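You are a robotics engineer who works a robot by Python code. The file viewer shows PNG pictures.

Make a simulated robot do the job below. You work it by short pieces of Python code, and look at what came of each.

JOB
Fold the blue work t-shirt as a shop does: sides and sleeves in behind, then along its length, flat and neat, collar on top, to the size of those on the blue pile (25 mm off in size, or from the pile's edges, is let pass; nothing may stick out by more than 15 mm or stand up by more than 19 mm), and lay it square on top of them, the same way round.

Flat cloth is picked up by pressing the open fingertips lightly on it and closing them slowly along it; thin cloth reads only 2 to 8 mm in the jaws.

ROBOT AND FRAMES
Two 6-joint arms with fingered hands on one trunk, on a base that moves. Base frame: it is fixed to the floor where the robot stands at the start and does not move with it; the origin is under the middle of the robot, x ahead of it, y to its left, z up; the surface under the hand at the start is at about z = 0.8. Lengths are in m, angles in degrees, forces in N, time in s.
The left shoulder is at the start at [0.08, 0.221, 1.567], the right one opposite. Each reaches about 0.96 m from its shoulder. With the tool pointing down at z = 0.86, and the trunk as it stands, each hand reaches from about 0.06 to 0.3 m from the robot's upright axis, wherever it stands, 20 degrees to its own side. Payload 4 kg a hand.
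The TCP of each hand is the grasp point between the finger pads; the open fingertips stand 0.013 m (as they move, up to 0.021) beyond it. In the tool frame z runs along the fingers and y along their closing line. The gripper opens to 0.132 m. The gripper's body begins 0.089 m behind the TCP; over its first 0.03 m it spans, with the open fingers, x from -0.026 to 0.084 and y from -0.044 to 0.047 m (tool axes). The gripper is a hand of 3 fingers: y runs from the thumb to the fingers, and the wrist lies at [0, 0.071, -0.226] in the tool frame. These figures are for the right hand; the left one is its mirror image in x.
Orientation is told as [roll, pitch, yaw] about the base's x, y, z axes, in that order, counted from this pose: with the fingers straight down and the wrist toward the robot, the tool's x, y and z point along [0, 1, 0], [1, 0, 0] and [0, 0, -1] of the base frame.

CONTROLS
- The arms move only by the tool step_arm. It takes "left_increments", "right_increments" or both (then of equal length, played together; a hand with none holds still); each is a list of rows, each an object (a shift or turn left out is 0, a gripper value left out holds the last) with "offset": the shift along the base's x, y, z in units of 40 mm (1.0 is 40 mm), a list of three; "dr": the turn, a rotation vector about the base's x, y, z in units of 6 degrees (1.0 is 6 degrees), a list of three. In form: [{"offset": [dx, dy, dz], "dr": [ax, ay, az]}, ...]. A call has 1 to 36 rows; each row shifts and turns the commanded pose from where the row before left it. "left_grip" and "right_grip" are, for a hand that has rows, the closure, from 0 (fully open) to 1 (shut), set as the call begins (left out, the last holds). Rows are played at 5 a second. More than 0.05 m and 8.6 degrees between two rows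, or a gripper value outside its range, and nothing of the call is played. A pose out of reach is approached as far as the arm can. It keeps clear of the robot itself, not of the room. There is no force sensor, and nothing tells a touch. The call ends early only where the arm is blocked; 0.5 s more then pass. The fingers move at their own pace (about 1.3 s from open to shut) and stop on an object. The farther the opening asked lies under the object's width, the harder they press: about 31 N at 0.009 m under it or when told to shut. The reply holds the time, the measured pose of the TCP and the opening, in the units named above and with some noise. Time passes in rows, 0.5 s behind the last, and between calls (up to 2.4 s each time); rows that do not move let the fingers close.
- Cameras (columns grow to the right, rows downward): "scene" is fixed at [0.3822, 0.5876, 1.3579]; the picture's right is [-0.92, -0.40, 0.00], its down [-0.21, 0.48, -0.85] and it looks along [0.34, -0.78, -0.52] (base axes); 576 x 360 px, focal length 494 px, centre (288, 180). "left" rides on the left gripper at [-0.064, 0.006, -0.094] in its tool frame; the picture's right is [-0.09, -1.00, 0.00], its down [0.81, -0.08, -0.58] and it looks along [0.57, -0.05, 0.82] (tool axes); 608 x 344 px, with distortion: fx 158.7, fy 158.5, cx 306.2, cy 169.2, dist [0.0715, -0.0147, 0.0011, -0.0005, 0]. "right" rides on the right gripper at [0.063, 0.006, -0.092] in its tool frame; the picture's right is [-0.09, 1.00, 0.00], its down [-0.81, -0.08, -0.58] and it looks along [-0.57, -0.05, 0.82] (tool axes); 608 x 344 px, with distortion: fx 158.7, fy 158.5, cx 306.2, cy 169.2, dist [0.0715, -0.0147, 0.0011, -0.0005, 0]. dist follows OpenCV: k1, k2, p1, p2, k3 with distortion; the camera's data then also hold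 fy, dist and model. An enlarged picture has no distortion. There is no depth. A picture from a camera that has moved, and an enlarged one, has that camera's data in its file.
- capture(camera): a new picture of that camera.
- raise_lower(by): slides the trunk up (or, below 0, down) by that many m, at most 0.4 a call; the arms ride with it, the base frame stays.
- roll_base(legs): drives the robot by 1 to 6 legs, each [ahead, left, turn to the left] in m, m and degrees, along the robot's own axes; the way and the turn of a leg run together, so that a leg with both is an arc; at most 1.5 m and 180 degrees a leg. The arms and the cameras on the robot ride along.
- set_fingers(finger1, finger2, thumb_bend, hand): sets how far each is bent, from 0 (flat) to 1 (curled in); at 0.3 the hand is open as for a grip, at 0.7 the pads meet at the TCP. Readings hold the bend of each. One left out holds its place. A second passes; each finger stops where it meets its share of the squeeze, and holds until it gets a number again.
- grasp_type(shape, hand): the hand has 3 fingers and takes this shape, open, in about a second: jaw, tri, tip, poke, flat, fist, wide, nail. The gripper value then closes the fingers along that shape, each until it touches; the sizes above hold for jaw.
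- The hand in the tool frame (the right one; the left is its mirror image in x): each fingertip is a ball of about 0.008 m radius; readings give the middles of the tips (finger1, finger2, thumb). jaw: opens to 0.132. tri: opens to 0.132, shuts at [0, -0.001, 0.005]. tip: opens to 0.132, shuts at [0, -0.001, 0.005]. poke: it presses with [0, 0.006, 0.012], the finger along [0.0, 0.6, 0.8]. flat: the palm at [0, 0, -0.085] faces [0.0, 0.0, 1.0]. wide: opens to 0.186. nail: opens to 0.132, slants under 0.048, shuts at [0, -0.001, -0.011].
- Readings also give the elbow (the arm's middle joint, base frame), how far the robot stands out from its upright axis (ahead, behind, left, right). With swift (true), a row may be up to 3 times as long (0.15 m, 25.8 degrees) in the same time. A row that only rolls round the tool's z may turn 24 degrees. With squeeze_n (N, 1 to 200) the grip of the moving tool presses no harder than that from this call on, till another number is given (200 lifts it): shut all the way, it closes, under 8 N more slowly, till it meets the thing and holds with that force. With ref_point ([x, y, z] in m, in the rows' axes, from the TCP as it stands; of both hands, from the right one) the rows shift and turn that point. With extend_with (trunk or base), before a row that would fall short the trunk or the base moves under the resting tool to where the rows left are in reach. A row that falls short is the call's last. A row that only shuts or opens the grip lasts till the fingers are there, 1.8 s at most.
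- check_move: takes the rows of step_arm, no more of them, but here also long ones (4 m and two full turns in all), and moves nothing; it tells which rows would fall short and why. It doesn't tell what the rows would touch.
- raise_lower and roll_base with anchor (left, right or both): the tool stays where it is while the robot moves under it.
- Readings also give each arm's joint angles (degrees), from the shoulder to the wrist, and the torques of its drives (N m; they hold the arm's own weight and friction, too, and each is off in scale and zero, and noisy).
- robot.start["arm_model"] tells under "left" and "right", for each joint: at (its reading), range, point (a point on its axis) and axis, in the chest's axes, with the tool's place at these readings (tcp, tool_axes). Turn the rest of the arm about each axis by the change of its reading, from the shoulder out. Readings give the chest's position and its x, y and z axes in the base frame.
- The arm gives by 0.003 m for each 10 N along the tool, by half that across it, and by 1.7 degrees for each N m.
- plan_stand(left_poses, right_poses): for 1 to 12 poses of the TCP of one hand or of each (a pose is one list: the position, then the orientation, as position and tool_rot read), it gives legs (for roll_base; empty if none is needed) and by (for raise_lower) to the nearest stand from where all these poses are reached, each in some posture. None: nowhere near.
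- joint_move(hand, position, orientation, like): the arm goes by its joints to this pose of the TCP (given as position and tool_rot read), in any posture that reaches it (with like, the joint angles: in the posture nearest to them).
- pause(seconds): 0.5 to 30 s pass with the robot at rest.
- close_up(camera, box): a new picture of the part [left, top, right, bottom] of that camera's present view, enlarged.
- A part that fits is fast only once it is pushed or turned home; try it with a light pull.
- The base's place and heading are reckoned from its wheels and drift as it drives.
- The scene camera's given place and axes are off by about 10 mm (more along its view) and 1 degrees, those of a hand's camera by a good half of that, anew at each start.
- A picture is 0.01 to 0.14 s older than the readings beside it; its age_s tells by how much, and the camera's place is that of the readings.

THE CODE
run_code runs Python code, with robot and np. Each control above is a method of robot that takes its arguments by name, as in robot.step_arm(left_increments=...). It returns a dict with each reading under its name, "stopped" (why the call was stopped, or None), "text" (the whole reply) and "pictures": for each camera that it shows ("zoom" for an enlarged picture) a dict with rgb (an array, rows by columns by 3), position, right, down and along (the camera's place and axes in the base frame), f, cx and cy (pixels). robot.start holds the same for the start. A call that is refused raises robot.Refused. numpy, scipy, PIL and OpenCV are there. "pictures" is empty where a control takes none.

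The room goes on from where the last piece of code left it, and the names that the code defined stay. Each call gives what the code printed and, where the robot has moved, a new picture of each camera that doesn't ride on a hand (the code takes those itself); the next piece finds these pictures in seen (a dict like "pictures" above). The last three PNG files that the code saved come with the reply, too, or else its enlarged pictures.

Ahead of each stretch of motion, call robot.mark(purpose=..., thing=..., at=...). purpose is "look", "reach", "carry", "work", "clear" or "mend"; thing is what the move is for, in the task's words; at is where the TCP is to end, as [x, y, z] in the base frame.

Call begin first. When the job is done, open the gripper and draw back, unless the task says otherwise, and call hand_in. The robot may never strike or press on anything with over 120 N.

Request:
begin()

```text
The code runs in /workdir/runs/start0.
t: 0.0
left_position: [0.729, 0.2209, 1.0366]
left_tool_rot: [0.0, -28.6, 0.0]
left_grip_width: 0.132
left_shape: jaw
left_bend: [0.3, 0.3, 0.3]
left_fingertips: [[-0.0119, 0.0743, 0.0051], [0.0123, 0.0747, 0.0052], [-0.0001, -0.075, 0.004]]
left_joint angles: [0.0, 36.7, 0.0, 56.7, 0.0, -104.6, 0.0]
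left_joint torques: [0.23, 28.01, 0.17, 6.26, 0.05, 0.03, -0.2]
left_elbow: [0.335, 0.221, 1.289]
right_position: [0.6413, -0.2325, 0.9977]
right_tool_rot: [0.0, 0.0, 0.0]
right_grip_width: 0.132
right_shape: jaw
right_bend: [0.3, 0.3, 0.3]
right_fingertips: [[0.0122, 0.0737, 0.0045], [-0.0123, 0.0738, 0.0052], [-0.0002, -0.075, 0.0034]]
right_joint angles: [1.1, 48.1, 0.0, 28.2, -0.8, -116.0, -1.2]
right_joint torques: [-1.2, 12.52, -1.96, 3.61, 0.12, -0.6, 0.08]
right_elbow: [0.384, -0.227, 1.344]
trunk travel left (down, up): [-0.819, 0.021]
robot x, y, heading: [0.0012, 0.0015, -0.0]
stands out: [0.81, 0.29, 0.29, 0.29]
chest position: [0.0059, -0.0, 1.5667]
chest axes: [[1.0, 0.0, -0.0038], [0.0, 1.0, 0.0], [0.0038, 0.0, 1.0]]
at 0 s; pictures: scene
```

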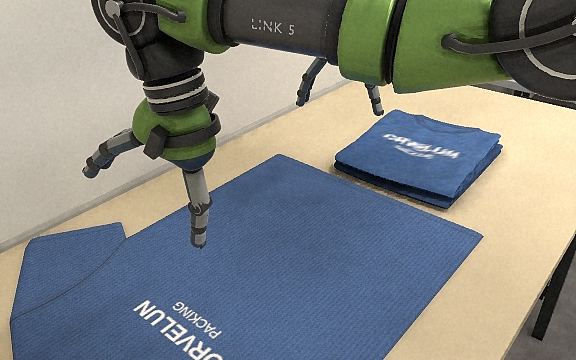

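```python
from PIL import Image
import json
print(robot.start.keys())
print(json.dumps(robot.start['arm_model'],default=str))
P={}
for c in ['scene','left','right']:
    r=robot.capture(camera=c)
    p=r['pictures'][c]; P[c]=p
    print(c,{k:v for k,v in p.items() if k!='rgb'})
    im=Image.fromarray(p['rgb']); im=im.resize((im.width*2,im.height*2),Image.LANCZOS); im.save(f'{c}0.png')
```

```text
dict_keys(['stopped', 'text', 't', 'left_position', 'left_tool_rot', 'left_grip_width', 'left_shape', 'left_bend', 'left_fingertips', 'left_joint angles', 'left_joint torques', 'left_elbow', 'right_position', 'right_tool_rot', 'right_grip_width', 'right_shape', 'right_bend', 'right_fingertips', 'right_joint angles', 'right_joint torques', 'right_elbow', 'trunk travel left (down, up)', 'robot x, y, heading', 'stands out', 'chest position', 'chest axes', 'pictures', 'arm_model'])
{"left": {"at": [0.01, 36.7, 0.0, 56.7, 0.0, -104.55, 0.02], "range": [[-107.0, 107.0], [-66.0, 124.0], [0.0, 0.0], [2.0, 147.0], [-164.0, 164.0], [-115.0, 115.0], [-172.0, 172.0]], "point": [[0.0737, 0.2209, 0.104], [0.0741, 0.2209, 0.0004], [0.1416, 0.2209, -0.0895], [0.3296, 0.2209, -0.2766], [0.4413, 0.2209, -0.3076], [0.6734, 0.2209, -0.2929], [0.6601, 0.2209, -0.3616]], "axis": [[-0.0038, 0.0, 1.0], [0.0001, -1.0, 0.0], [0.0, 0.0, 0.0], [0.0001, -1.0, 0.0], [-0.998, -0.0001, -0.0631], [0.0001, -1.0, 0.0001], [0.1897, 0.0001, 0.9818]], "slides": [false, false, false, false, false, false, false], "tcp": [0.7212, 0.2209, -0.5244], "tool_axes": [[-0.0004, 1.0, 0.0], [0.8741, 0.0004, 0.4858], [0.4858, 0.0002, -0.8741]]}, "right": {"at": [1.08, 48.05, 0.0, 28.18, -0.77, -116.0, -1.22], "range": [[-107.0, 107.0], [-66.0, 124.0], [0.0, 0.0], [2.0, 147.0], [-164.0, 164.0], [-115.0, 115.0], [-172.0, 172.0]],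 "point": [[0.0737, -0.2208, 0.104], [0.0741, -0.2208, 0.0004], [0.158, -0.2224, -0.0745], [0.3791, -0.2265, -0.2208], [0.4766, -0.2283, -0.2834], [0.7027, -0.2326, -0.3379], [0.6581, -0.2326, -0.3919]], "axis": [[0.0038, 0.0, -1.0], [-0.0188, -0.9998, -0.0001], [0.0, 0.0, 0.0], [-0.0188, -0.9998, -0.0001], [0.972, -0.0182, -0.2343], [-0.0156, -0.9998, 0.013], [-0.6369, -0.0001, -0.771]], "slides": [false, false, false, false, false, false, false], "tcp": [0.6337, -0.2325, -0.564], "tool_axes": [[-0.0008, 1.0, 0.0006], [1.0, 0.0008, 0.0077], [0.0077, 0.0006, -1.0]]}}
scene {'position': array([0.3822, 0.5876, 1.3579]), 'right': array([-0.9163, -0.4004,  0.    ]), 'down': array([-0.2076,  0.4752, -0.855 ]), 'along': array([ 0.3423, -0.7835, -0.5186]), 'f': 494.5, 'cx': 288.0, 'cy': 180.0, 'age_s': 0.094}
left {'position': array([0.6902, 0.1571, 1.1227]), 'right': array([-0.8737, -0.0935, -0.4775]), 'down': array([-0.3427,  0.8148,  0.4676]), 'along': array([ 0.3453,  0.5722, -0.7439]), 'f': 158.7, 'cx': 306.2, 'cy': 169.2, 'fy': 158.5, 'dist': array([ 0.0715, -0.0147,  0.0011, -0.0005,  0.    ]), 'model': 'radial', 'age_s': 0.107}
right {'position': array([ 0.6482, -0.1686,  1.0889]), 'right': array([ 0.9958, -0.0918,  0.0023]), 'down': array([-0.0764, -0.8132,  0.5769]), 'along': array([-0.0511, -0.5746, -0.8168]), 'f': 158.7, 'cx': 306.2, 'cy': 169.2, 'fy': 158.5, 'dist': array([ 0.0715, -0.0147,  0.0011, -0.0005,  0.    ]), 'model': 'radial', 'age_s': 0.094}
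at 0 s; pictures: scene0.png, left0.png, right0.png
```

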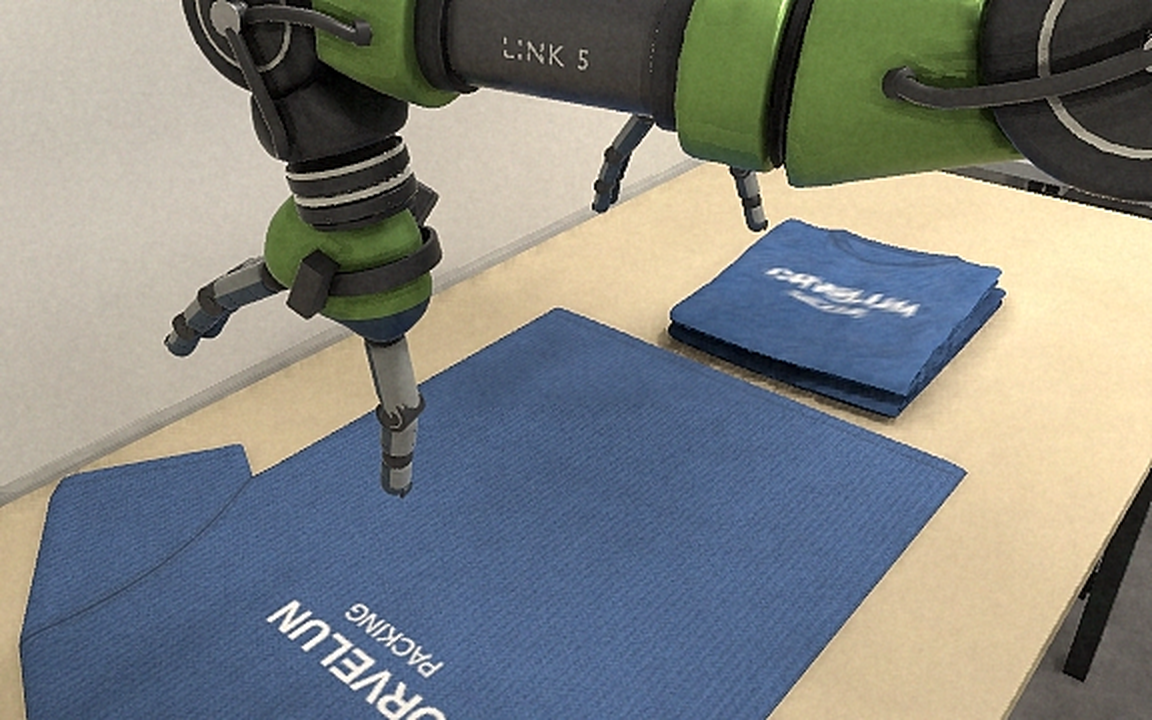

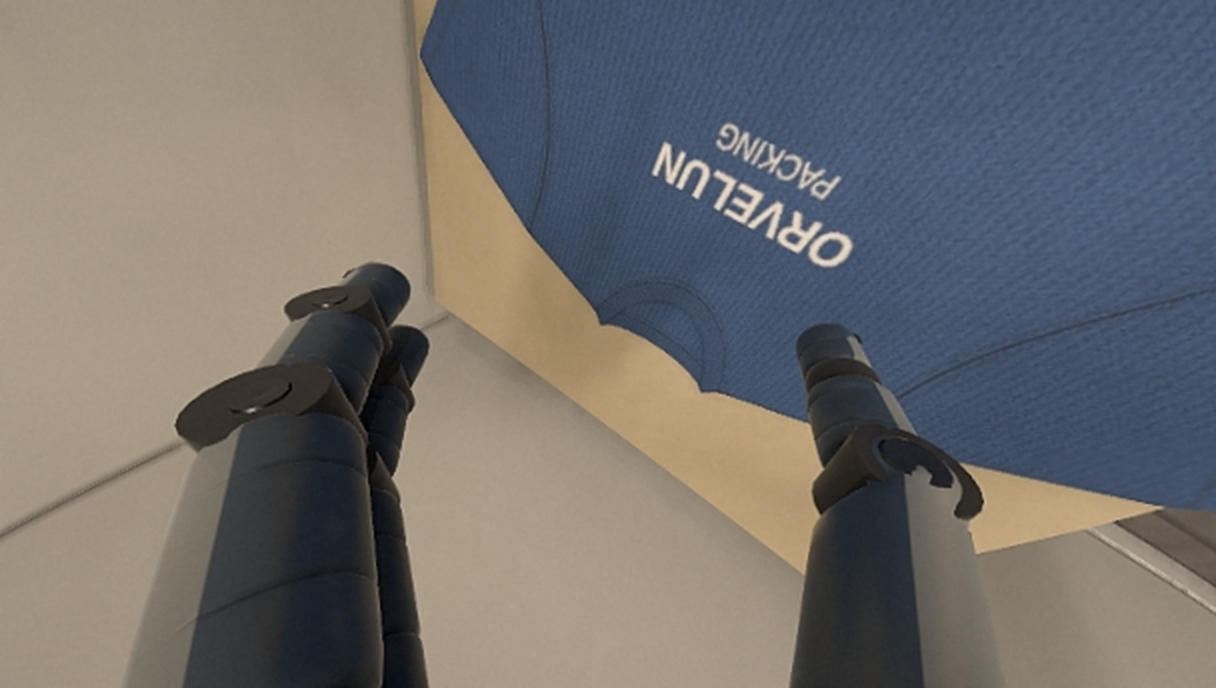

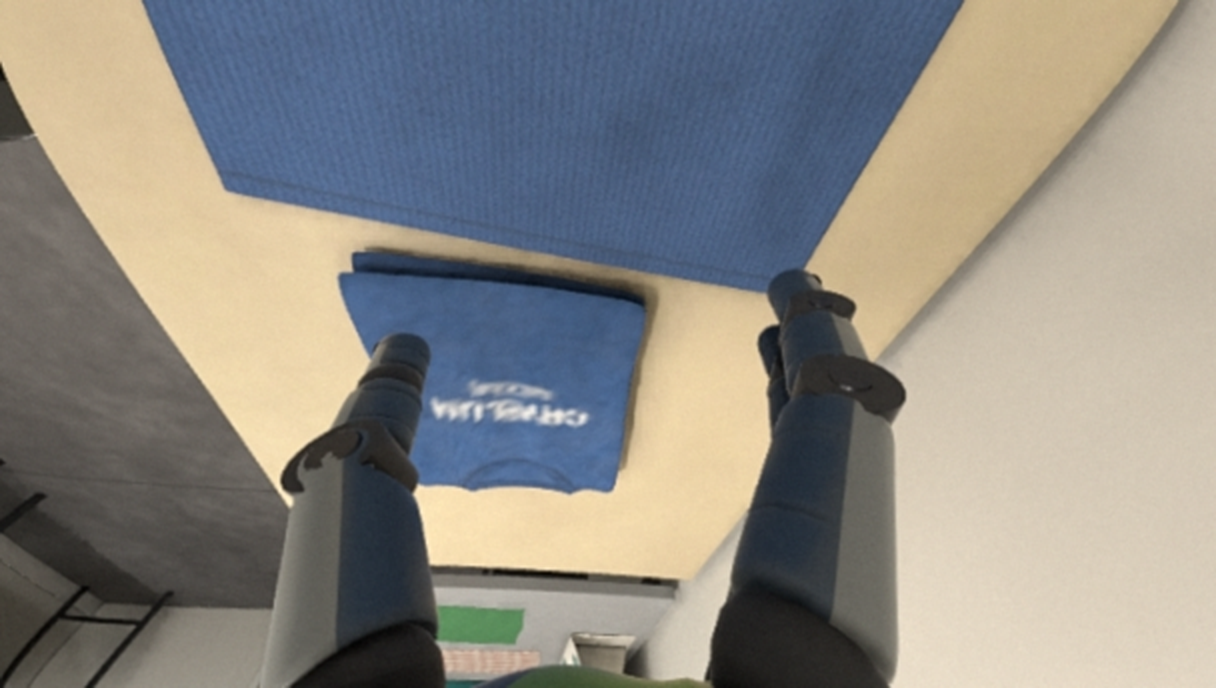

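```python
import cv2
def proj(p,X):
    X=np.asarray(X,float); d=X-p['position']
    x=d@p['right'];y=d@p['down'];z=d@p['along']
    zz=np.where(z>1e-3,z,1e-3)
    a=x/zz;b=y/zz
    ok=z>1e-3
    if 'dist' in p and p.get('dist') is not None:
        k1,k2,p1,p2,k3=p['dist']; r2=a*a+b*b
        ok=ok&(r2<5.5)
        f=1+k1*r2+k2*r2*r2+k3*r2**3
        a,b=a*f+2*p1*a*b+p2*(r2+2*a*a), b*f+p1*(r2+2*b*b)+2*p2*a*b
    u=p['cx']+p['f']*a; v=p['cy']+p.get('fy',p['f'])*b
    return np.stack([np.where(ok,u,-1e4),np.where(ok,v,-1e4)],-1)
def ray(p,u,v):
    if 'dist' in p and p.get('dist') is not None:
        K=np.array([[p['f'],0,p['cx']],[0,p.get('fy',p['f']),p['cy']],[0,0,1]])
        a,b=cv2.undistortPointsIter(np.array([[[u,v]]],float),K,np.array(p['dist'],float),None,None,(3,100,1e-9))[0,0]
    else:
        a=(u-p['cx'])/p['f'];b=(v-p['cy'])/p['f']
    d=p['along']+a*p['right']+b*p['down']; return d/np.linalg.norm(d)
def hit(p,u,v,z=0.8):
    d=ray(p,u,v); return p['position']+d*(z-p['position'][2])/d[2]
def tri(obs):
    A=np.zeros((3,3));b=np.zeros(3)
    for p,u,v in obs:
        d=ray(p,u,v);M=np.eye(3)-np.outer(d,d);A+=M;b+=M@p['position']
    X=np.linalg.solve(A,b)
    return X,[np.linalg.norm(np.cross(X-p['position'],ray(p,u,v))) for p,u,v in obs]
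def ortho(p,z=0.8,xr=(0.15,1.15),yr=(-0.9,0.8),s=800,grid=0.1):
    # picture: up=+x, left=+y
    xs=np.arange(xr[1],xr[0],-1/s); ys=np.arange(yr[1],yr[0],-1/s)
    X,Y=np.meshgrid(xs,ys,indexing='ij')
    uv=proj(p,np.stack([X,Y,np.full_like(X,z)],-1)).astype(np.float32)
    im=cv2.remap(p['rgb'],uv[...,0]-0.5*0,uv[...,1]-0.5*0,cv2.INTER_CUBIC)
    im=np.ascontiguousarray(im)
    if grid:
        ov=im.copy()
        for x in np.arange(np.ceil(xr[0]/grid-1e-6)*grid,xr[1],grid):
            r=int(round((xr[1]-x)*s)); cv2.line(ov,(0,r),(im.shape[1],r),(255,255,255),1); cv2.putText(im,f'{x:.2f}',(2,r-2),0,0.4,(255,0,0),1);cv2.putText(ov,f'{x:.2f}',(2,r-2),0,0.4,(255,0,0),1)
        for y in np.arange(np.ceil(yr[0]/grid-1e-6)*grid,yr[1],grid):
            c=int(round((yr[1]-y)*s)); cv2.line(ov,(c,0),(c,im.shape[0]),(255,255,255),1); cv2.putText(im,f'{y:.2f}',(c+2,12),0,0.4,(255,0,0),1);cv2.putText(ov,f'{y:.2f}',(c+2,12),0,0.4,(255,0,0),1)
        im=cv2.addWeighted(ov,0.3,im,0.7,0)
    return im
def save(im,n,k=1):
    im=Image.fromarray(im)
    if k!=1: im=im.resize((int(im.width*k),int(im.height*k)),Image.LANCZOS)
    im.save(n)
for c in P: save(ortho(P[c]),f'o_{c}.png')
```

```text
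at 0 s; pictures: o_scene.png, o_left.png, o_right.png
```

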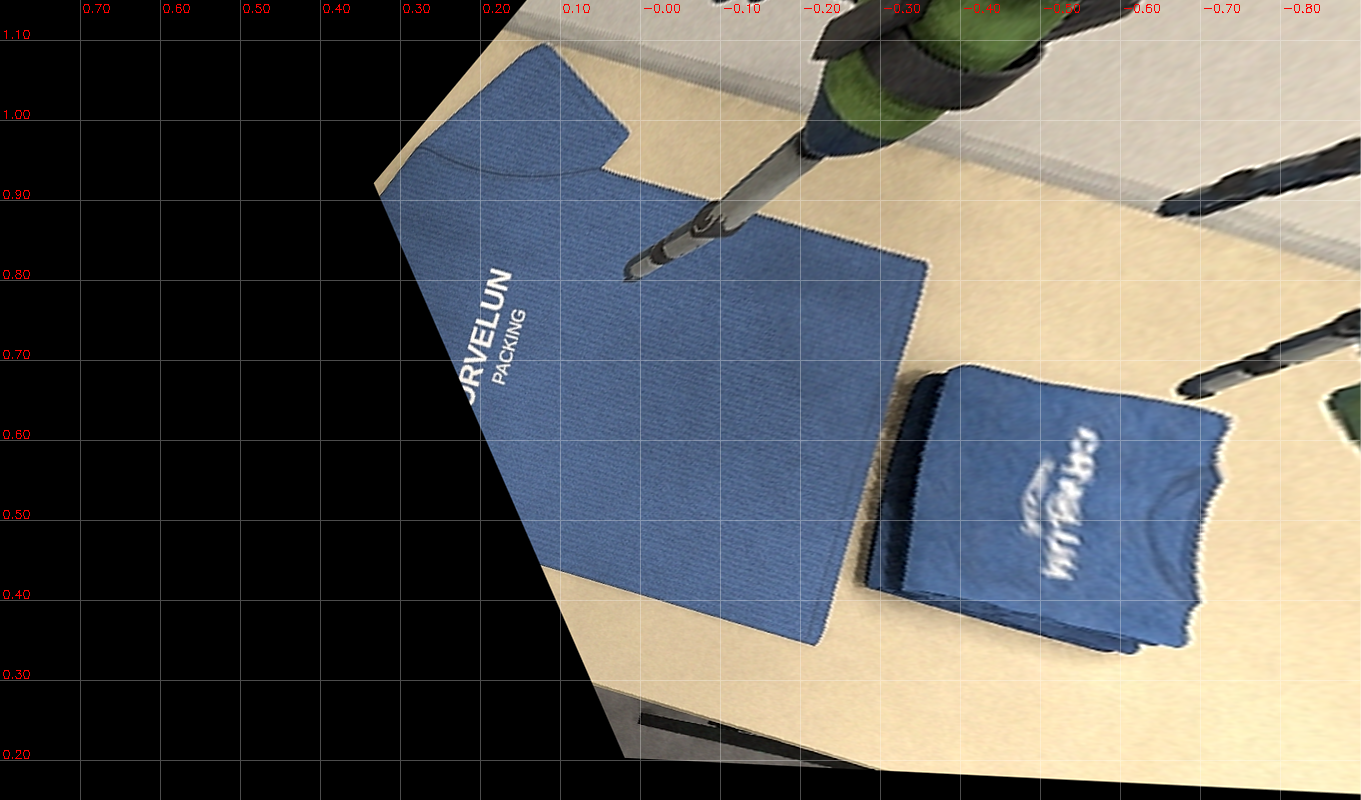

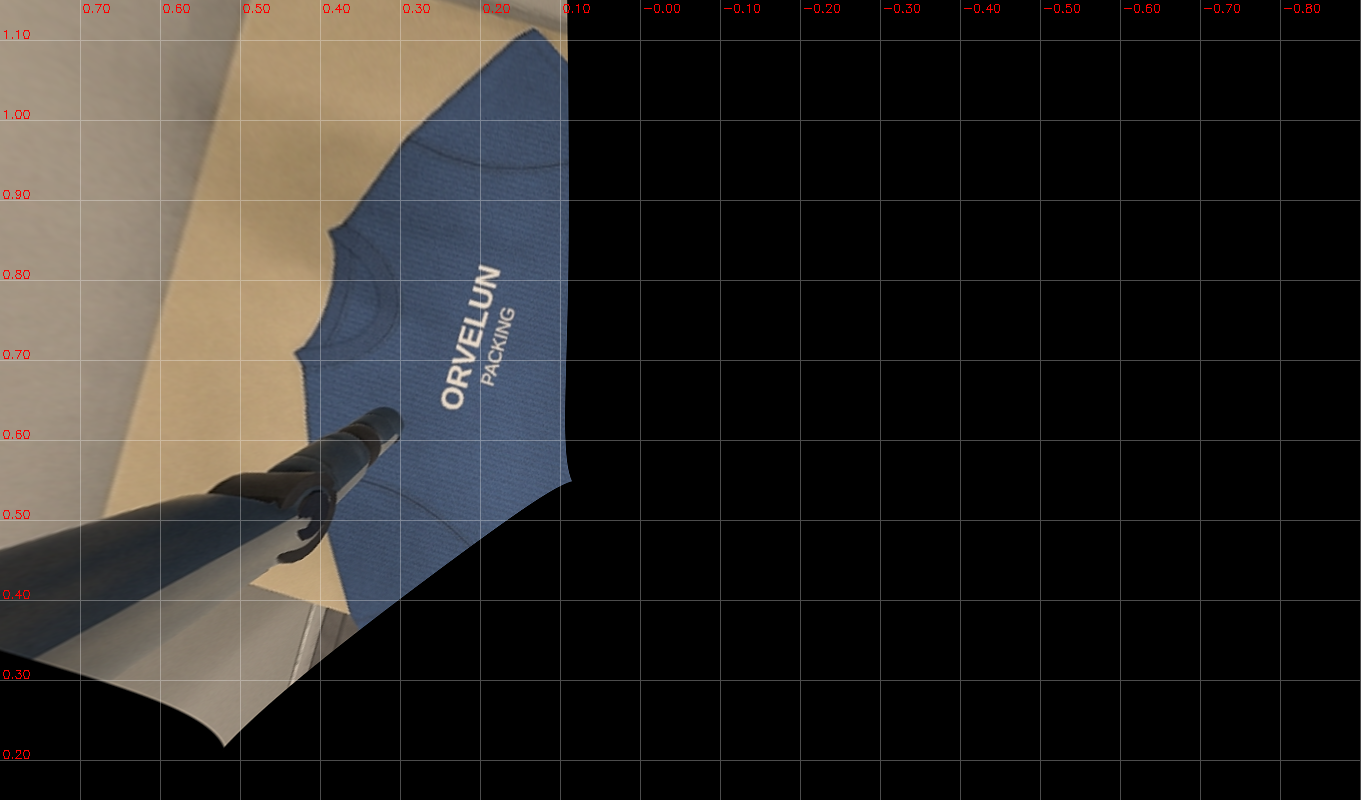

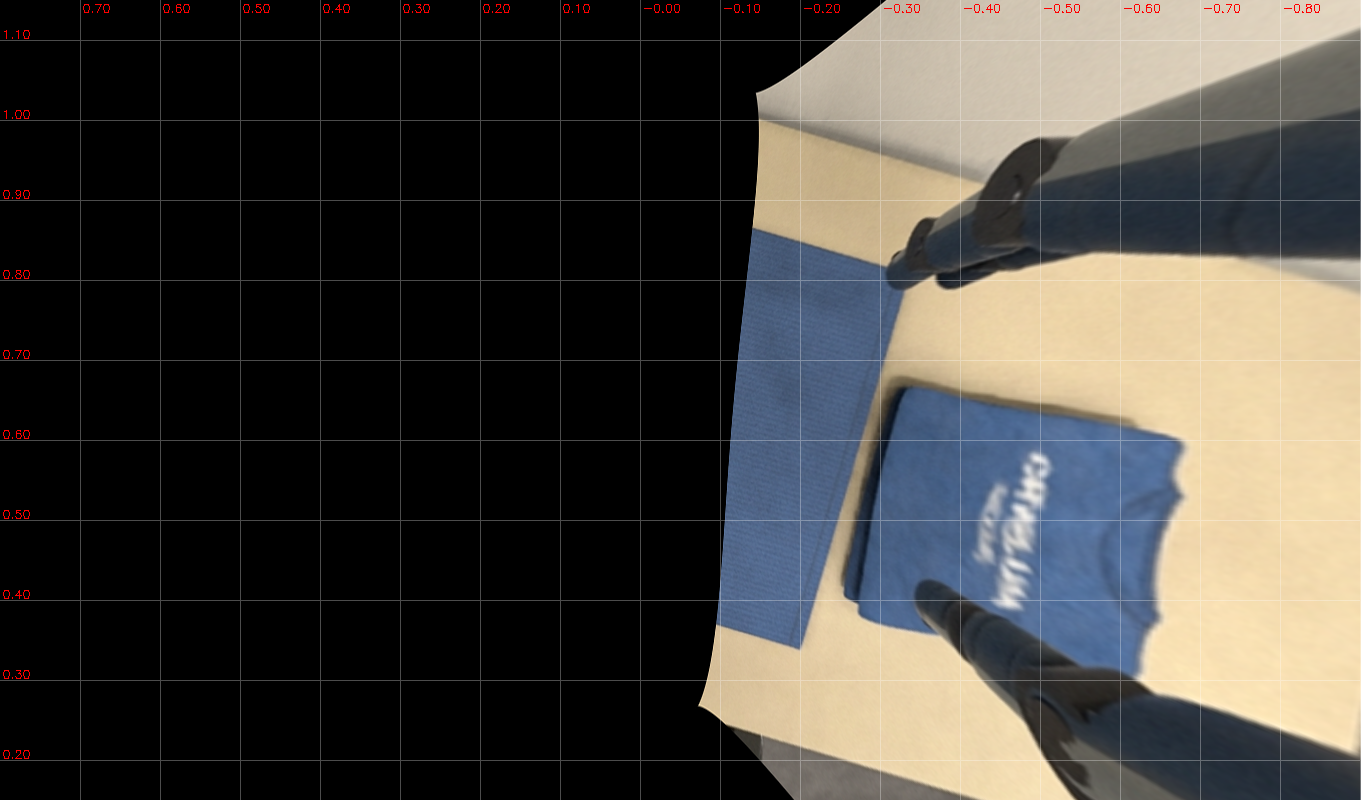

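```python
Z={}
def zoom(c,box,name):
    r=robot.close_up(camera=c,box=box); p=r['pictures']['zoom']; Z[name]=p
    print(name,p['rgb'].shape,{k:v for k,v in p.items() if k!='rgb'})
    save(p['rgb'],name+'.png'); return p
zoom('scene',[320,95,520,220],'zs_pile')
zoom('right',[150,110,350,260],'zr_pile')
zoom('left',[270,120,400,210],'zl_collar')
```

```text
zs_pile (360, 576, 3) {'position': array([0.3822, 0.5876, 1.3579]), 'right': array([-0.9163, -0.4004,  0.    ]), 'down': array([-0.2076,  0.4752, -0.855 ]), 'along': array([ 0.3423, -0.7835, -0.5186]), 'f': 1424.3, 'cx': -92.2, 'cy': 244.8, 'age_s': 0.094}
zr_pile (346, 608, 3) {'position': array([ 0.6482, -0.1686,  1.0889]), 'right': array([ 0.9958, -0.0918,  0.0023]), 'down': array([-0.0764, -0.8132,  0.5769]), 'along': array([-0.0511, -0.5746, -0.8168]), 'f': 372.8, 'cx': 426.9, 'cy': 137.4, 'age_s': 0.094}
zl_collar (346, 608, 3) {'position': array([0.6902, 0.1571, 1.1227]), 'right': array([-0.8737, -0.0935, -0.4775]), 'down': array([-0.3427,  0.8148,  0.4676]), 'along': array([ 0.3453,  0.5722, -0.7439]), 'f': 613.4, 'cx': 196.1, 'cy': 188.8, 'age_s': 0.107}
at 0 s; pictures: zs_pile.png, zr_pile.png, zl_collar.png
```

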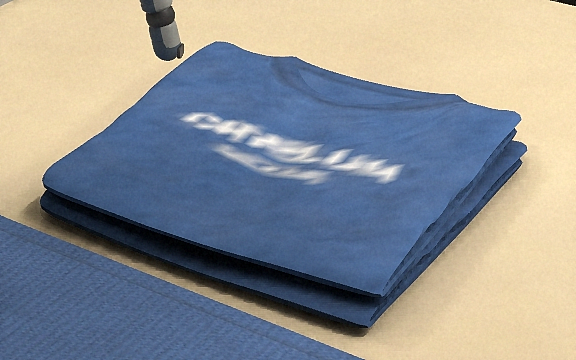

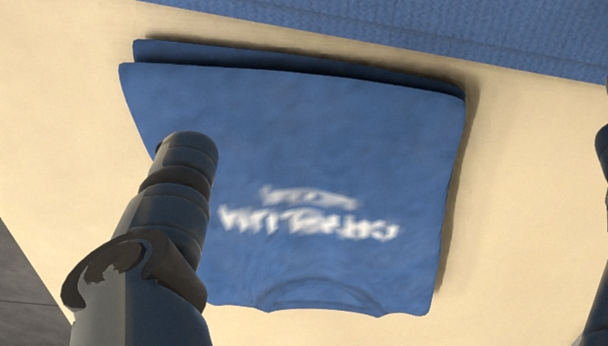

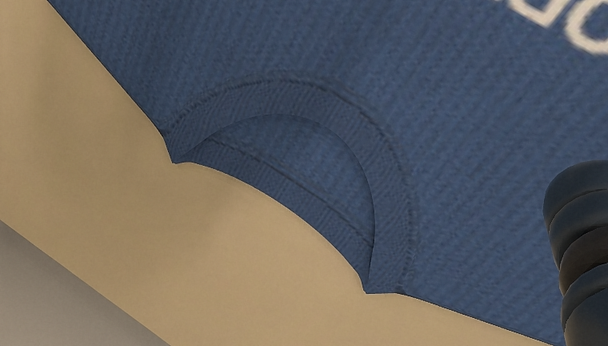

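```python
import time
def tiles(c,nx=3,ny=3,box=None):
    W,H=(576,360) if c=='scene' else (608,344)
    l,t,r,b=box or (0,0,W,H)
    out=[]
    for i in range(nx):
        for j in range(ny):
            bx=[l+(r-l)*i/nx-4,t+(b-t)*j/ny-4,l+(r-l)*(i+1)/nx+4,t+(b-t)*(j+1)/ny+4]
            bx=[int(max(0,bx[0])),int(max(0,bx[1])),int(min(W,bx[2])),int(min(H,bx[3]))]
            out.append(robot.close_up(camera=c,box=bx)['pictures']['zoom'])
    return out
t0=time.time()
T0={c:tiles(c) for c in ['scene','left','right']}
print(time.time()-t0)
TH=np.radians(15.5)
def mosaic(ps,z=0.8,xr=(0.15,1.15),yr=(-0.9,0.8),s=800,grid=0.1,th=0.0,org=(0,0)):
    xs=np.arange(xr[1],xr[0],-1/s); ys=np.arange(yr[1],yr[0],-1/s)
    U,V=np.meshgrid(xs,ys,indexing='ij')
    X=org[0]+U*np.cos(th)+V*np.sin(th); Y=org[1]-U*np.sin(th)+V*np.cos(th)
    W=np.stack([X,Y,np.full_like(X,z)],-1)
    im=np.zeros(X.shape+(3,),np.uint8); best=np.full(X.shape,-1.0)
    for p in ps:
        uv=proj(p,W).astype(np.float32); h,w=p['rgb'].shape[:2]
        m=np.minimum(np.minimum(uv[...,0],w-1-uv[...,0]),np.minimum(uv[...,1],h-1-uv[...,1]))
        t=cv2.remap(p['rgb'],uv[...,0]-0.5,uv[...,1]-0.5,cv2.INTER_LINEAR)
        k=(m>0.5)&(m>best); im[k]=t[k]; best[k]=m[k]
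    if grid:
        ov=im.copy()
        for x in np.arange(np.ceil(xr[0]/grid-1e-6)*grid,xr[1],grid):
            r=int(round((xr[1]-x)*s)); cv2.line(ov,(0,r),(im.shape[1],r),(255,255,255),1)
            for a in (im,ov): cv2.putText(a,f'{x:.2f}',(2,r-2),0,0.4,(255,0,0),1)
        for y in np.arange(np.ceil(yr[0]/grid-1e-6)*grid,yr[1],grid):
            c=int(round((yr[1]-y)*s)); cv2.line(ov,(c,0),(c,im.shape[0]),(255,255,255),1)
            for a in (im,ov): cv2.putText(a,f'{y:.2f}',(c+2,12),0,0.4,(255,0,0),1)
        im=cv2.addWeighted(ov,0.25,im,0.75,0)
    return im
for c in T0: save(mosaic(T0[c],xr=(0.15,1.12),yr=(-0.6,0.9),s=900,th=TH),f'm_{c}.png')
```

```text
14.346189022064209
at 0 s; pictures: m_scene.png, m_left.png, m_right.png
```

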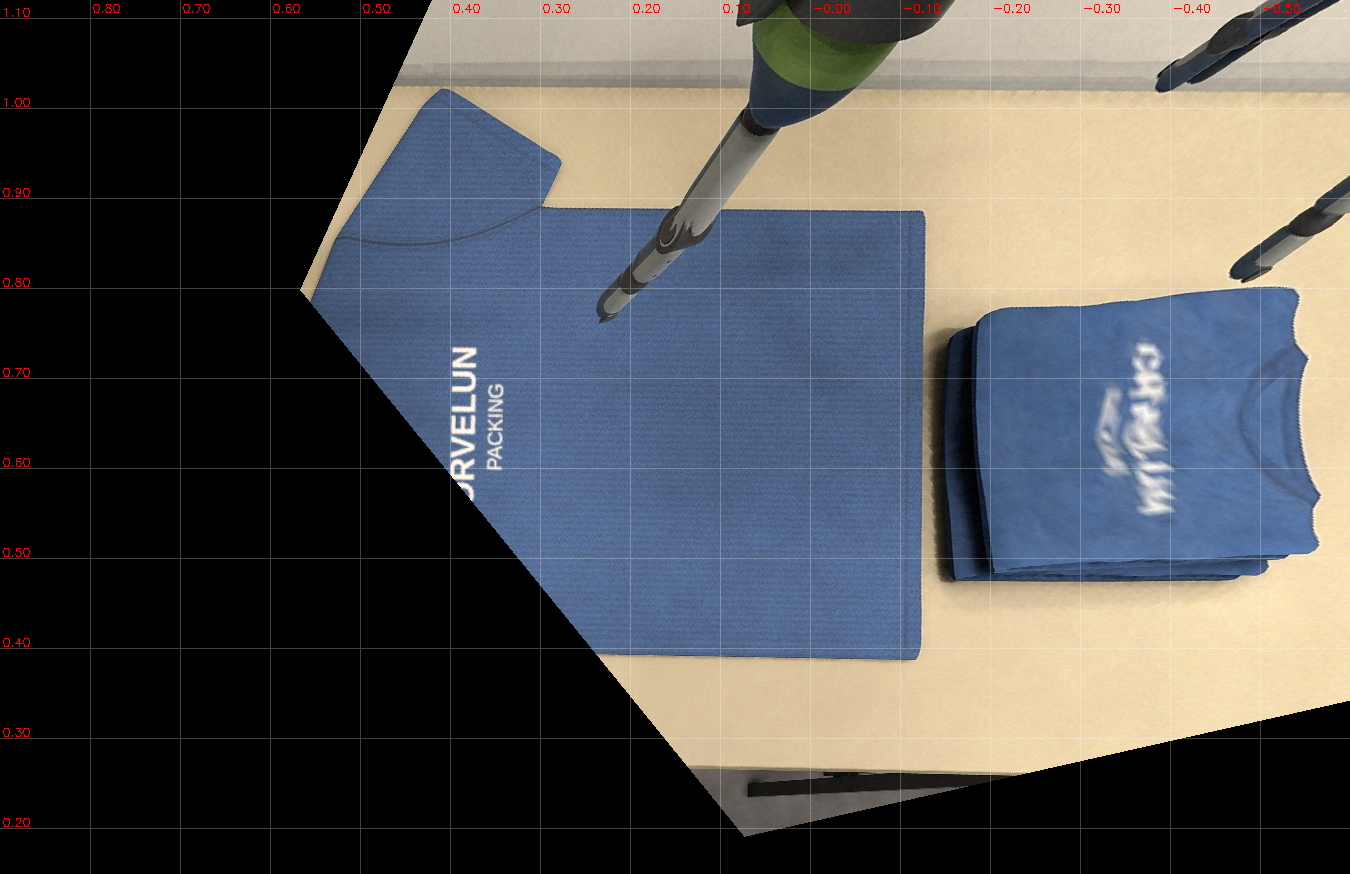

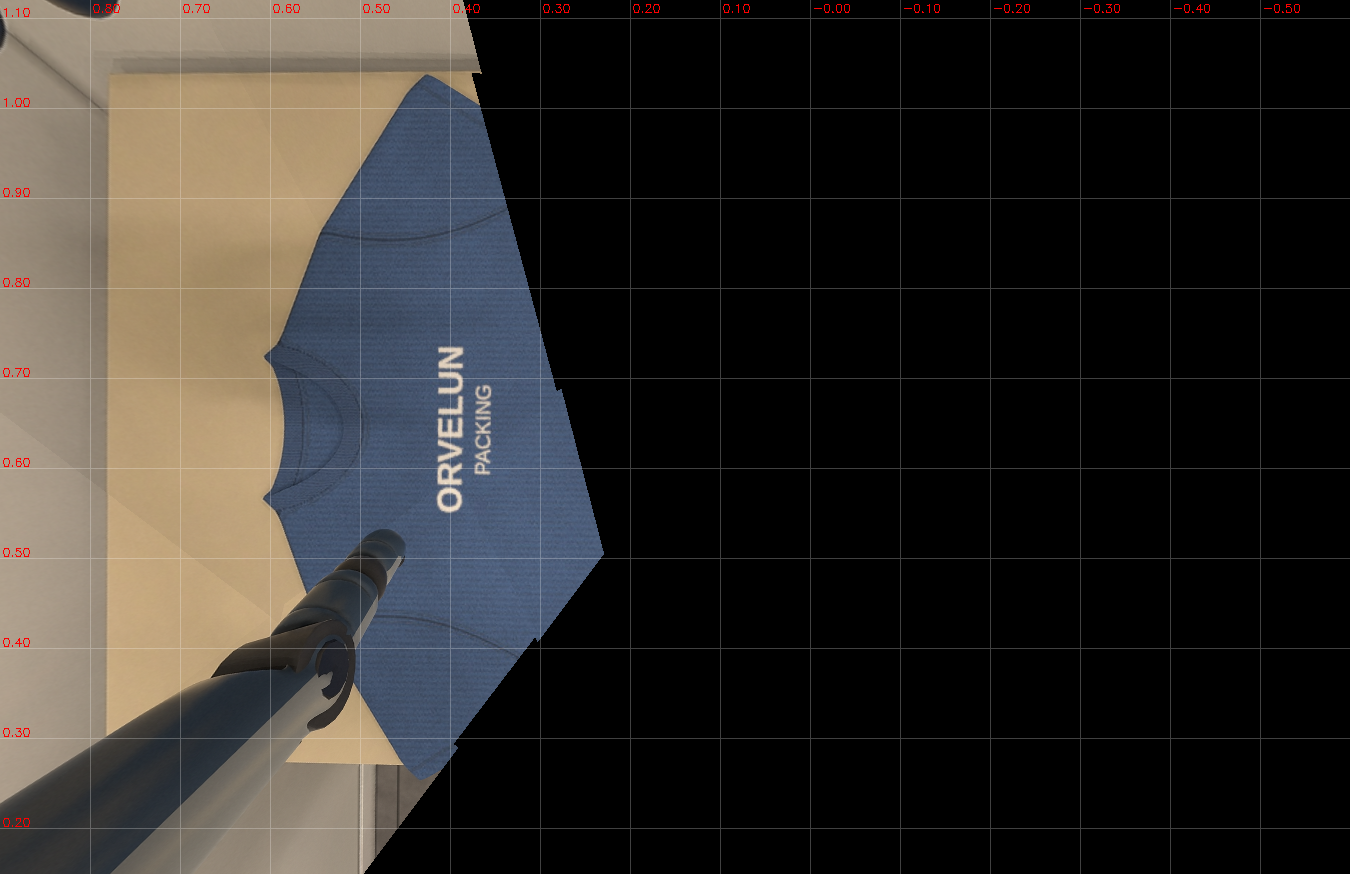

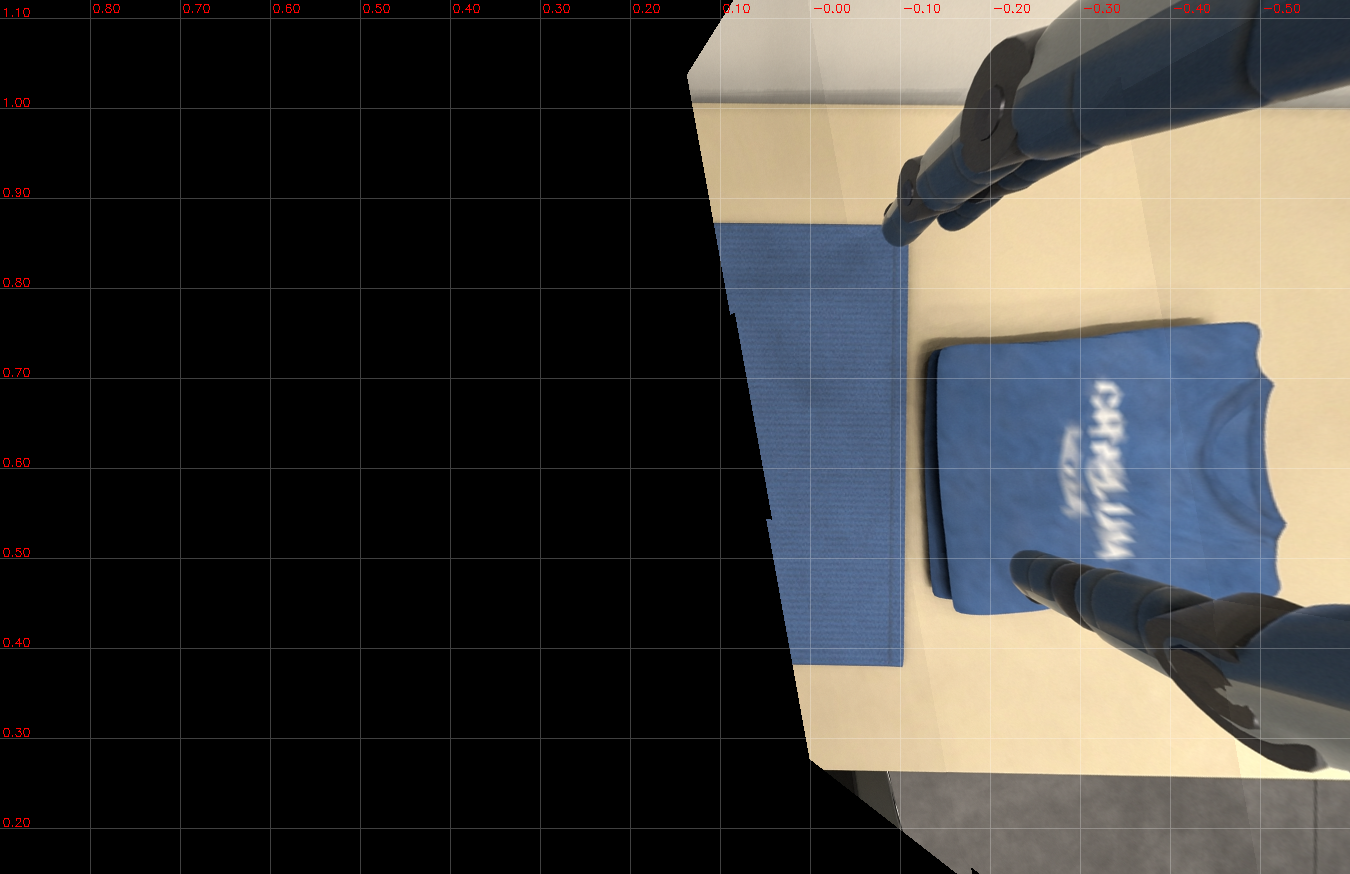

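```python
from scipy.spatial.transform import Rotation as Rot
from scipy.optimize import least_squares
import shutil,os
print(os.cpu_count(), shutil.which('gcc'), shutil.which('cc'))
AM=robot.start['arm_model']
R0=np.array([[0,1,0],[1,0,0],[0,0,-1]],float).T
def rpy2R(rpy): return Rot.from_euler('xyz',rpy,degrees=True).as_matrix()@R0
def R2rpy(R): return Rot.from_matrix(R@R0.T).as_euler('xyz',degrees=True)
def rotm(a,t):
    x,y,z=a;c=np.cos(t);s=np.sin(t);C=1-c
    return np.array([[c+x*x*C,x*y*C-z*s,x*z*C+y*s],[y*x*C+z*s,c+y*y*C,y*z*C-x*s],[z*x*C-y*s,z*y*C+x*s,c+z*z*C]])
JI=[0,1,3,4,5,6]
M={}
for h in ['left','right']:
    a=AM[h]; ax=np.array(a['axis'])[JI]; ax/=np.linalg.norm(ax,axis=1)[:,None]
    Rt=np.array(a['tool_axes']).T; u_,_,v_=np.linalg.svd(Rt)
    M[h]=dict(at=np.array(a['at'])[JI],rng=np.array(a['range'])[JI],pt=np.array(a['point'])[JI],ax=ax,tcp=np.array(a['tcp']),Rt=u_@v_)
def fk(h,q,full=False):
    m=M[h];R=np.eye(3);t=np.zeros(3);pts=[];axs=[]
    for i in range(6):
        pts.append(R@m['pt'][i]+t);axs.append(R@m['ax'][i])
        Ri=rotm(m['ax'][i],np.radians(q[i]-m['at'][i]))
        t=t+R@(m['pt'][i]-Ri@m['pt'][i]);R=R@Ri
    p=R@m['tcp']+t;Rt=R@m['Rt']
    return (p,Rt,np.array(pts),np.array(axs)) if full else (p,Rt)
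def ik(h,p,R,q0,it=60,lim=True):
    m=M[h];q=np.array(q0,float)
    for _ in range(it):
        pp,RR,pts,axs=fk(h,q,True)
        e=np.r_[p-pp,0.3*Rot.from_matrix(R@RR.T).as_rotvec()]
        if np.linalg.norm(e)<2e-5: break
        J=np.vstack([np.cross(axs,pp-pts).T,0.3*axs.T])
        dq=np.degrees(J.T@np.linalg.solve(J@J.T+1e-5*np.eye(6),e))
        dq*=min(1,20/np.abs(dq).max()); q=q+dq
        if lim: q=np.clip(q,m['rng'][:,0],m['rng'][:,1])
    return q,np.linalg.norm(e)
def margin(h,q): 
    r=M[h]['rng'];return np.minimum(q-r[:,0],r[:,1]-q).min()
for h in M:
    p,R,pts,axs=fk(h,M[h]['at'],True)
    print(h,p+np.array(robot.start['chest position']),R2rpy(R))
    print('flange axis in tool',R.T@axs[5],'j6 pt in tool',R.T@(pts[4]-p),'j7 pt',R.T@(pts[5]-p))
    print(np.linalg.norm(pts[2]-pts[1]),np.linalg.norm(pts[4]-pts[2]))
def allik(h,p,R):
    out=[]
    for q5,q6,q7 in [(0,-60,0),(0,-60,120),(0,-60,-120),(90,-60,0),(-90,-60,0),(120,60,0),(-120,60,0),(90,60,120),(-90,60,-120),(90,60,-120),(-90,60,120),(0,40,0),(60,-60,120),(-60,-60,-120),(60,-60,-120),(-60,-60,120)]:
        q,e=ik(h,p,R,[0,40,60,q5,q6,q7])
        if e<1e-3 and not any(np.abs(q-o).max()<2 for o in out): out.append(q)
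    return out
np.set_printoptions(precision=3,suppress=True,linewidth=170)
for H in [1.25,1.4]:
  for yaw in [0,45,90,135,180,-135,-90,-45]:
    for x in [0.3,0.5,0.8]:
        s=allik('right',np.array([x,-0.33,0.81-H]),rpy2R([0,0,yaw]))
        print(H,yaw,x,[np.round(q).astype(int).tolist() for q in s])
```

```text
2 None None
left [0.7271 0.2209 1.0423] [-6.39087575e-04 -2.90640642e+01  2.45688384e-02]
flange axis in tool [ 1.01114285e-05  6.42784940e-01 -7.66046683e-01] j6 pt in tool [ 1.79809369e-05  7.06788694e-02 -2.25569473e-01] j7 pt [ 2.42818032e-05  2.56800608e-02 -1.71981348e-01]
0.37684114690410336 0.3441861850801104
right [ 0.6396 -0.2325  1.0027] [ 0.03420098 -0.44118231  0.04570425]
flange axis in tool [-4.92335854e-05 -6.42791149e-01  7.66041472e-01] j6 pt in tool [-2.03981147e-05  7.07388245e-02 -2.25562050e-01] j7 pt [-1.68488797e-05  2.57243605e-02 -1.71907059e-01]
0.3768115311399055 0.3441897441818974
1.25 0 0.3 []
1.25 0 0.5 []
1.25 0 0.8 []
1.25 45 0.3 []
1.25 45 0.5 []
1.25 45 0.8 []
1.25 90 0.3 [[10, -18, 141, -42, -109, -119], [10, -18, 141, 138, 109, 61]]
1.25 90 0.5 [[5, 12, 109, -43, -110, -115], [5, 12, 109, 137, 110, 65]]
1.25 90 0.8 []
1.25 135 0.3 [[19, -26, 146, -17, -83, -157], [19, -26, 146, 163, 84, 23]]
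1.25 135 0.5 [[9, 5, 118, -22, -89, -150], [9, 5, 118, 158, 89, 30]]
1.25 135 0.8 [[5, 58, 31, -29, -59, -132], [5, 58, 31, 151, 59, 48]]
1.25 180 0.3 [[35, -25, 146, 22, -86, 150], [35, -25, 146, -158, 86, -30]]
1.25 180 0.5 [[17, 4, 119, 11, -85, 166]]
1.25 180 0.8 [[9, 52, 41, 7, -54, 168]]
1.25 -135 0.3 [[42, -17, 140, 44, -113, 115], [42, -17, 140, -136, 113, -66]]
1.25 -135 0.5 [[23, 9, 113, 37, -102, 127], [23, 9, 113, -143, 102, -53]]
1.25 -135 0.8 []
1.25 -90 0.3 []
1.25 -90 0.5 []
1.25 -90 0.8 []
1.25 -45 0.3 []
1.25 -45 0.5 []
1.25 -45 0.8 []
1.4 0 0.3 []
1.4 0 0.5 []
1.4 0 0.8 []
1.4 45 0.3 []
1.4 45 0.5 []
1.4 45 0.8 []
1.4 90 0.3 [[10, -24, 119, -39, -88, -101], [10, -24, 119, 141, 88, 79]]
1.4 90 0.5 [[5, 7, 90, -40, -92, -98], [5, 7, 90, 140, 92, 82]]
1.4 90 0.8 []
1.4 135 0.3 [[19, -31, 123, -20, -57, -148], [19, -31, 123, 160, 57, 32]]
1.4 135 0.5 [[9, 0, 98, -24, -66, -140], [9, 0, 98, 156, 66, 40]]
1.4 135 0.8 []
1.4 180 0.3 [[35, -30, 123, 25, -61, 139], [35, -30, 123, -155, 61, -41]]
1.4 180 0.5 [[17, -2, 100, 13, -60, 160]]
1.4 180 0.8 []
1.4 -135 0.3 [[42, -22, 118, 40, -93, 96], [42, -22, 118, -140, 93, -84]]
1.4 -135 0.5 [[23, 4, 93, 37, -82, 112], [23, 4, 93, -143, 82, -68]]
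1.4 -135 0.8 []
1.4 -90 0.3 []
1.4 -90 0.5 [[23, 12, 83, 39, -109, 75], [23, 12, 83, -141, 109, -105]]
1.4 -90 0.8 []
1.4 -45 0.3 []
1.4 -45 0.5 []
1.4 -45 0.8 []
at 0 s; pictures: none, as the robot has not moved
```

```python
S0=robot.start
def tips(r,h):
    R=rpy2R(r[h+'_tool_rot']); return np.array(r[h+'_position'])+np.array(r[h+'_fingertips'])@R.T
def circ(p,c,rad=0.008):
    d=c-p['position'];D=np.linalg.norm(d);d/=D
    a=np.cross(d,[0.3,0.2,1]);a/=np.linalg.norm(a);b=np.cross(d,a)
    t=np.linspace(0,2*np.pi,60)
    return proj(p,c-d*rad*rad/D+rad*np.sqrt(1-(rad/D)**2)*(np.outer(np.cos(t),a)+np.outer(np.sin(t),b)))
ZT={}
def tipzoom(cam,h,idx,half):
    c=tips(S0,h)[idx].mean(0); uv=proj(P[cam],c)
    p=robot.close_up(camera=cam,box=[int(uv[0]-half*1.6),int(uv[1]-half),int(uv[0]+half*1.6),int(uv[1]+half)])['pictures']['zoom']
    ZT[(cam,h,tuple(idx))]=p
    im=p['rgb'].copy()
    for i in idx:
        cv2.polylines(im,[np.round(circ(p,tips(S0,h)[i])*16).astype(np.int32)],True,(255,0,0),1,cv2.LINE_AA,4)
    return im[:344,:576]
a=[tipzoom('scene','left',[0,1],30),tipzoom('scene','left',[2],30),tipzoom('scene','right',[0,1],30),tipzoom('scene','right',[2],30)]
save(np.vstack([np.hstack(a[:2]),np.hstack(a[2:])]),'t_scene.png')
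a=[tipzoom('left','left',[0,1],36),tipzoom('left','left',[2],36),tipzoom('right','right',[0,1],36),tipzoom('right','right',[2],36)]
save(np.vstack([np.hstack(a[:2]),np.hstack(a[2:])]),'t_hand.png')
```

```text
at 0 s; pictures: t_scene.png, t_hand.png
```

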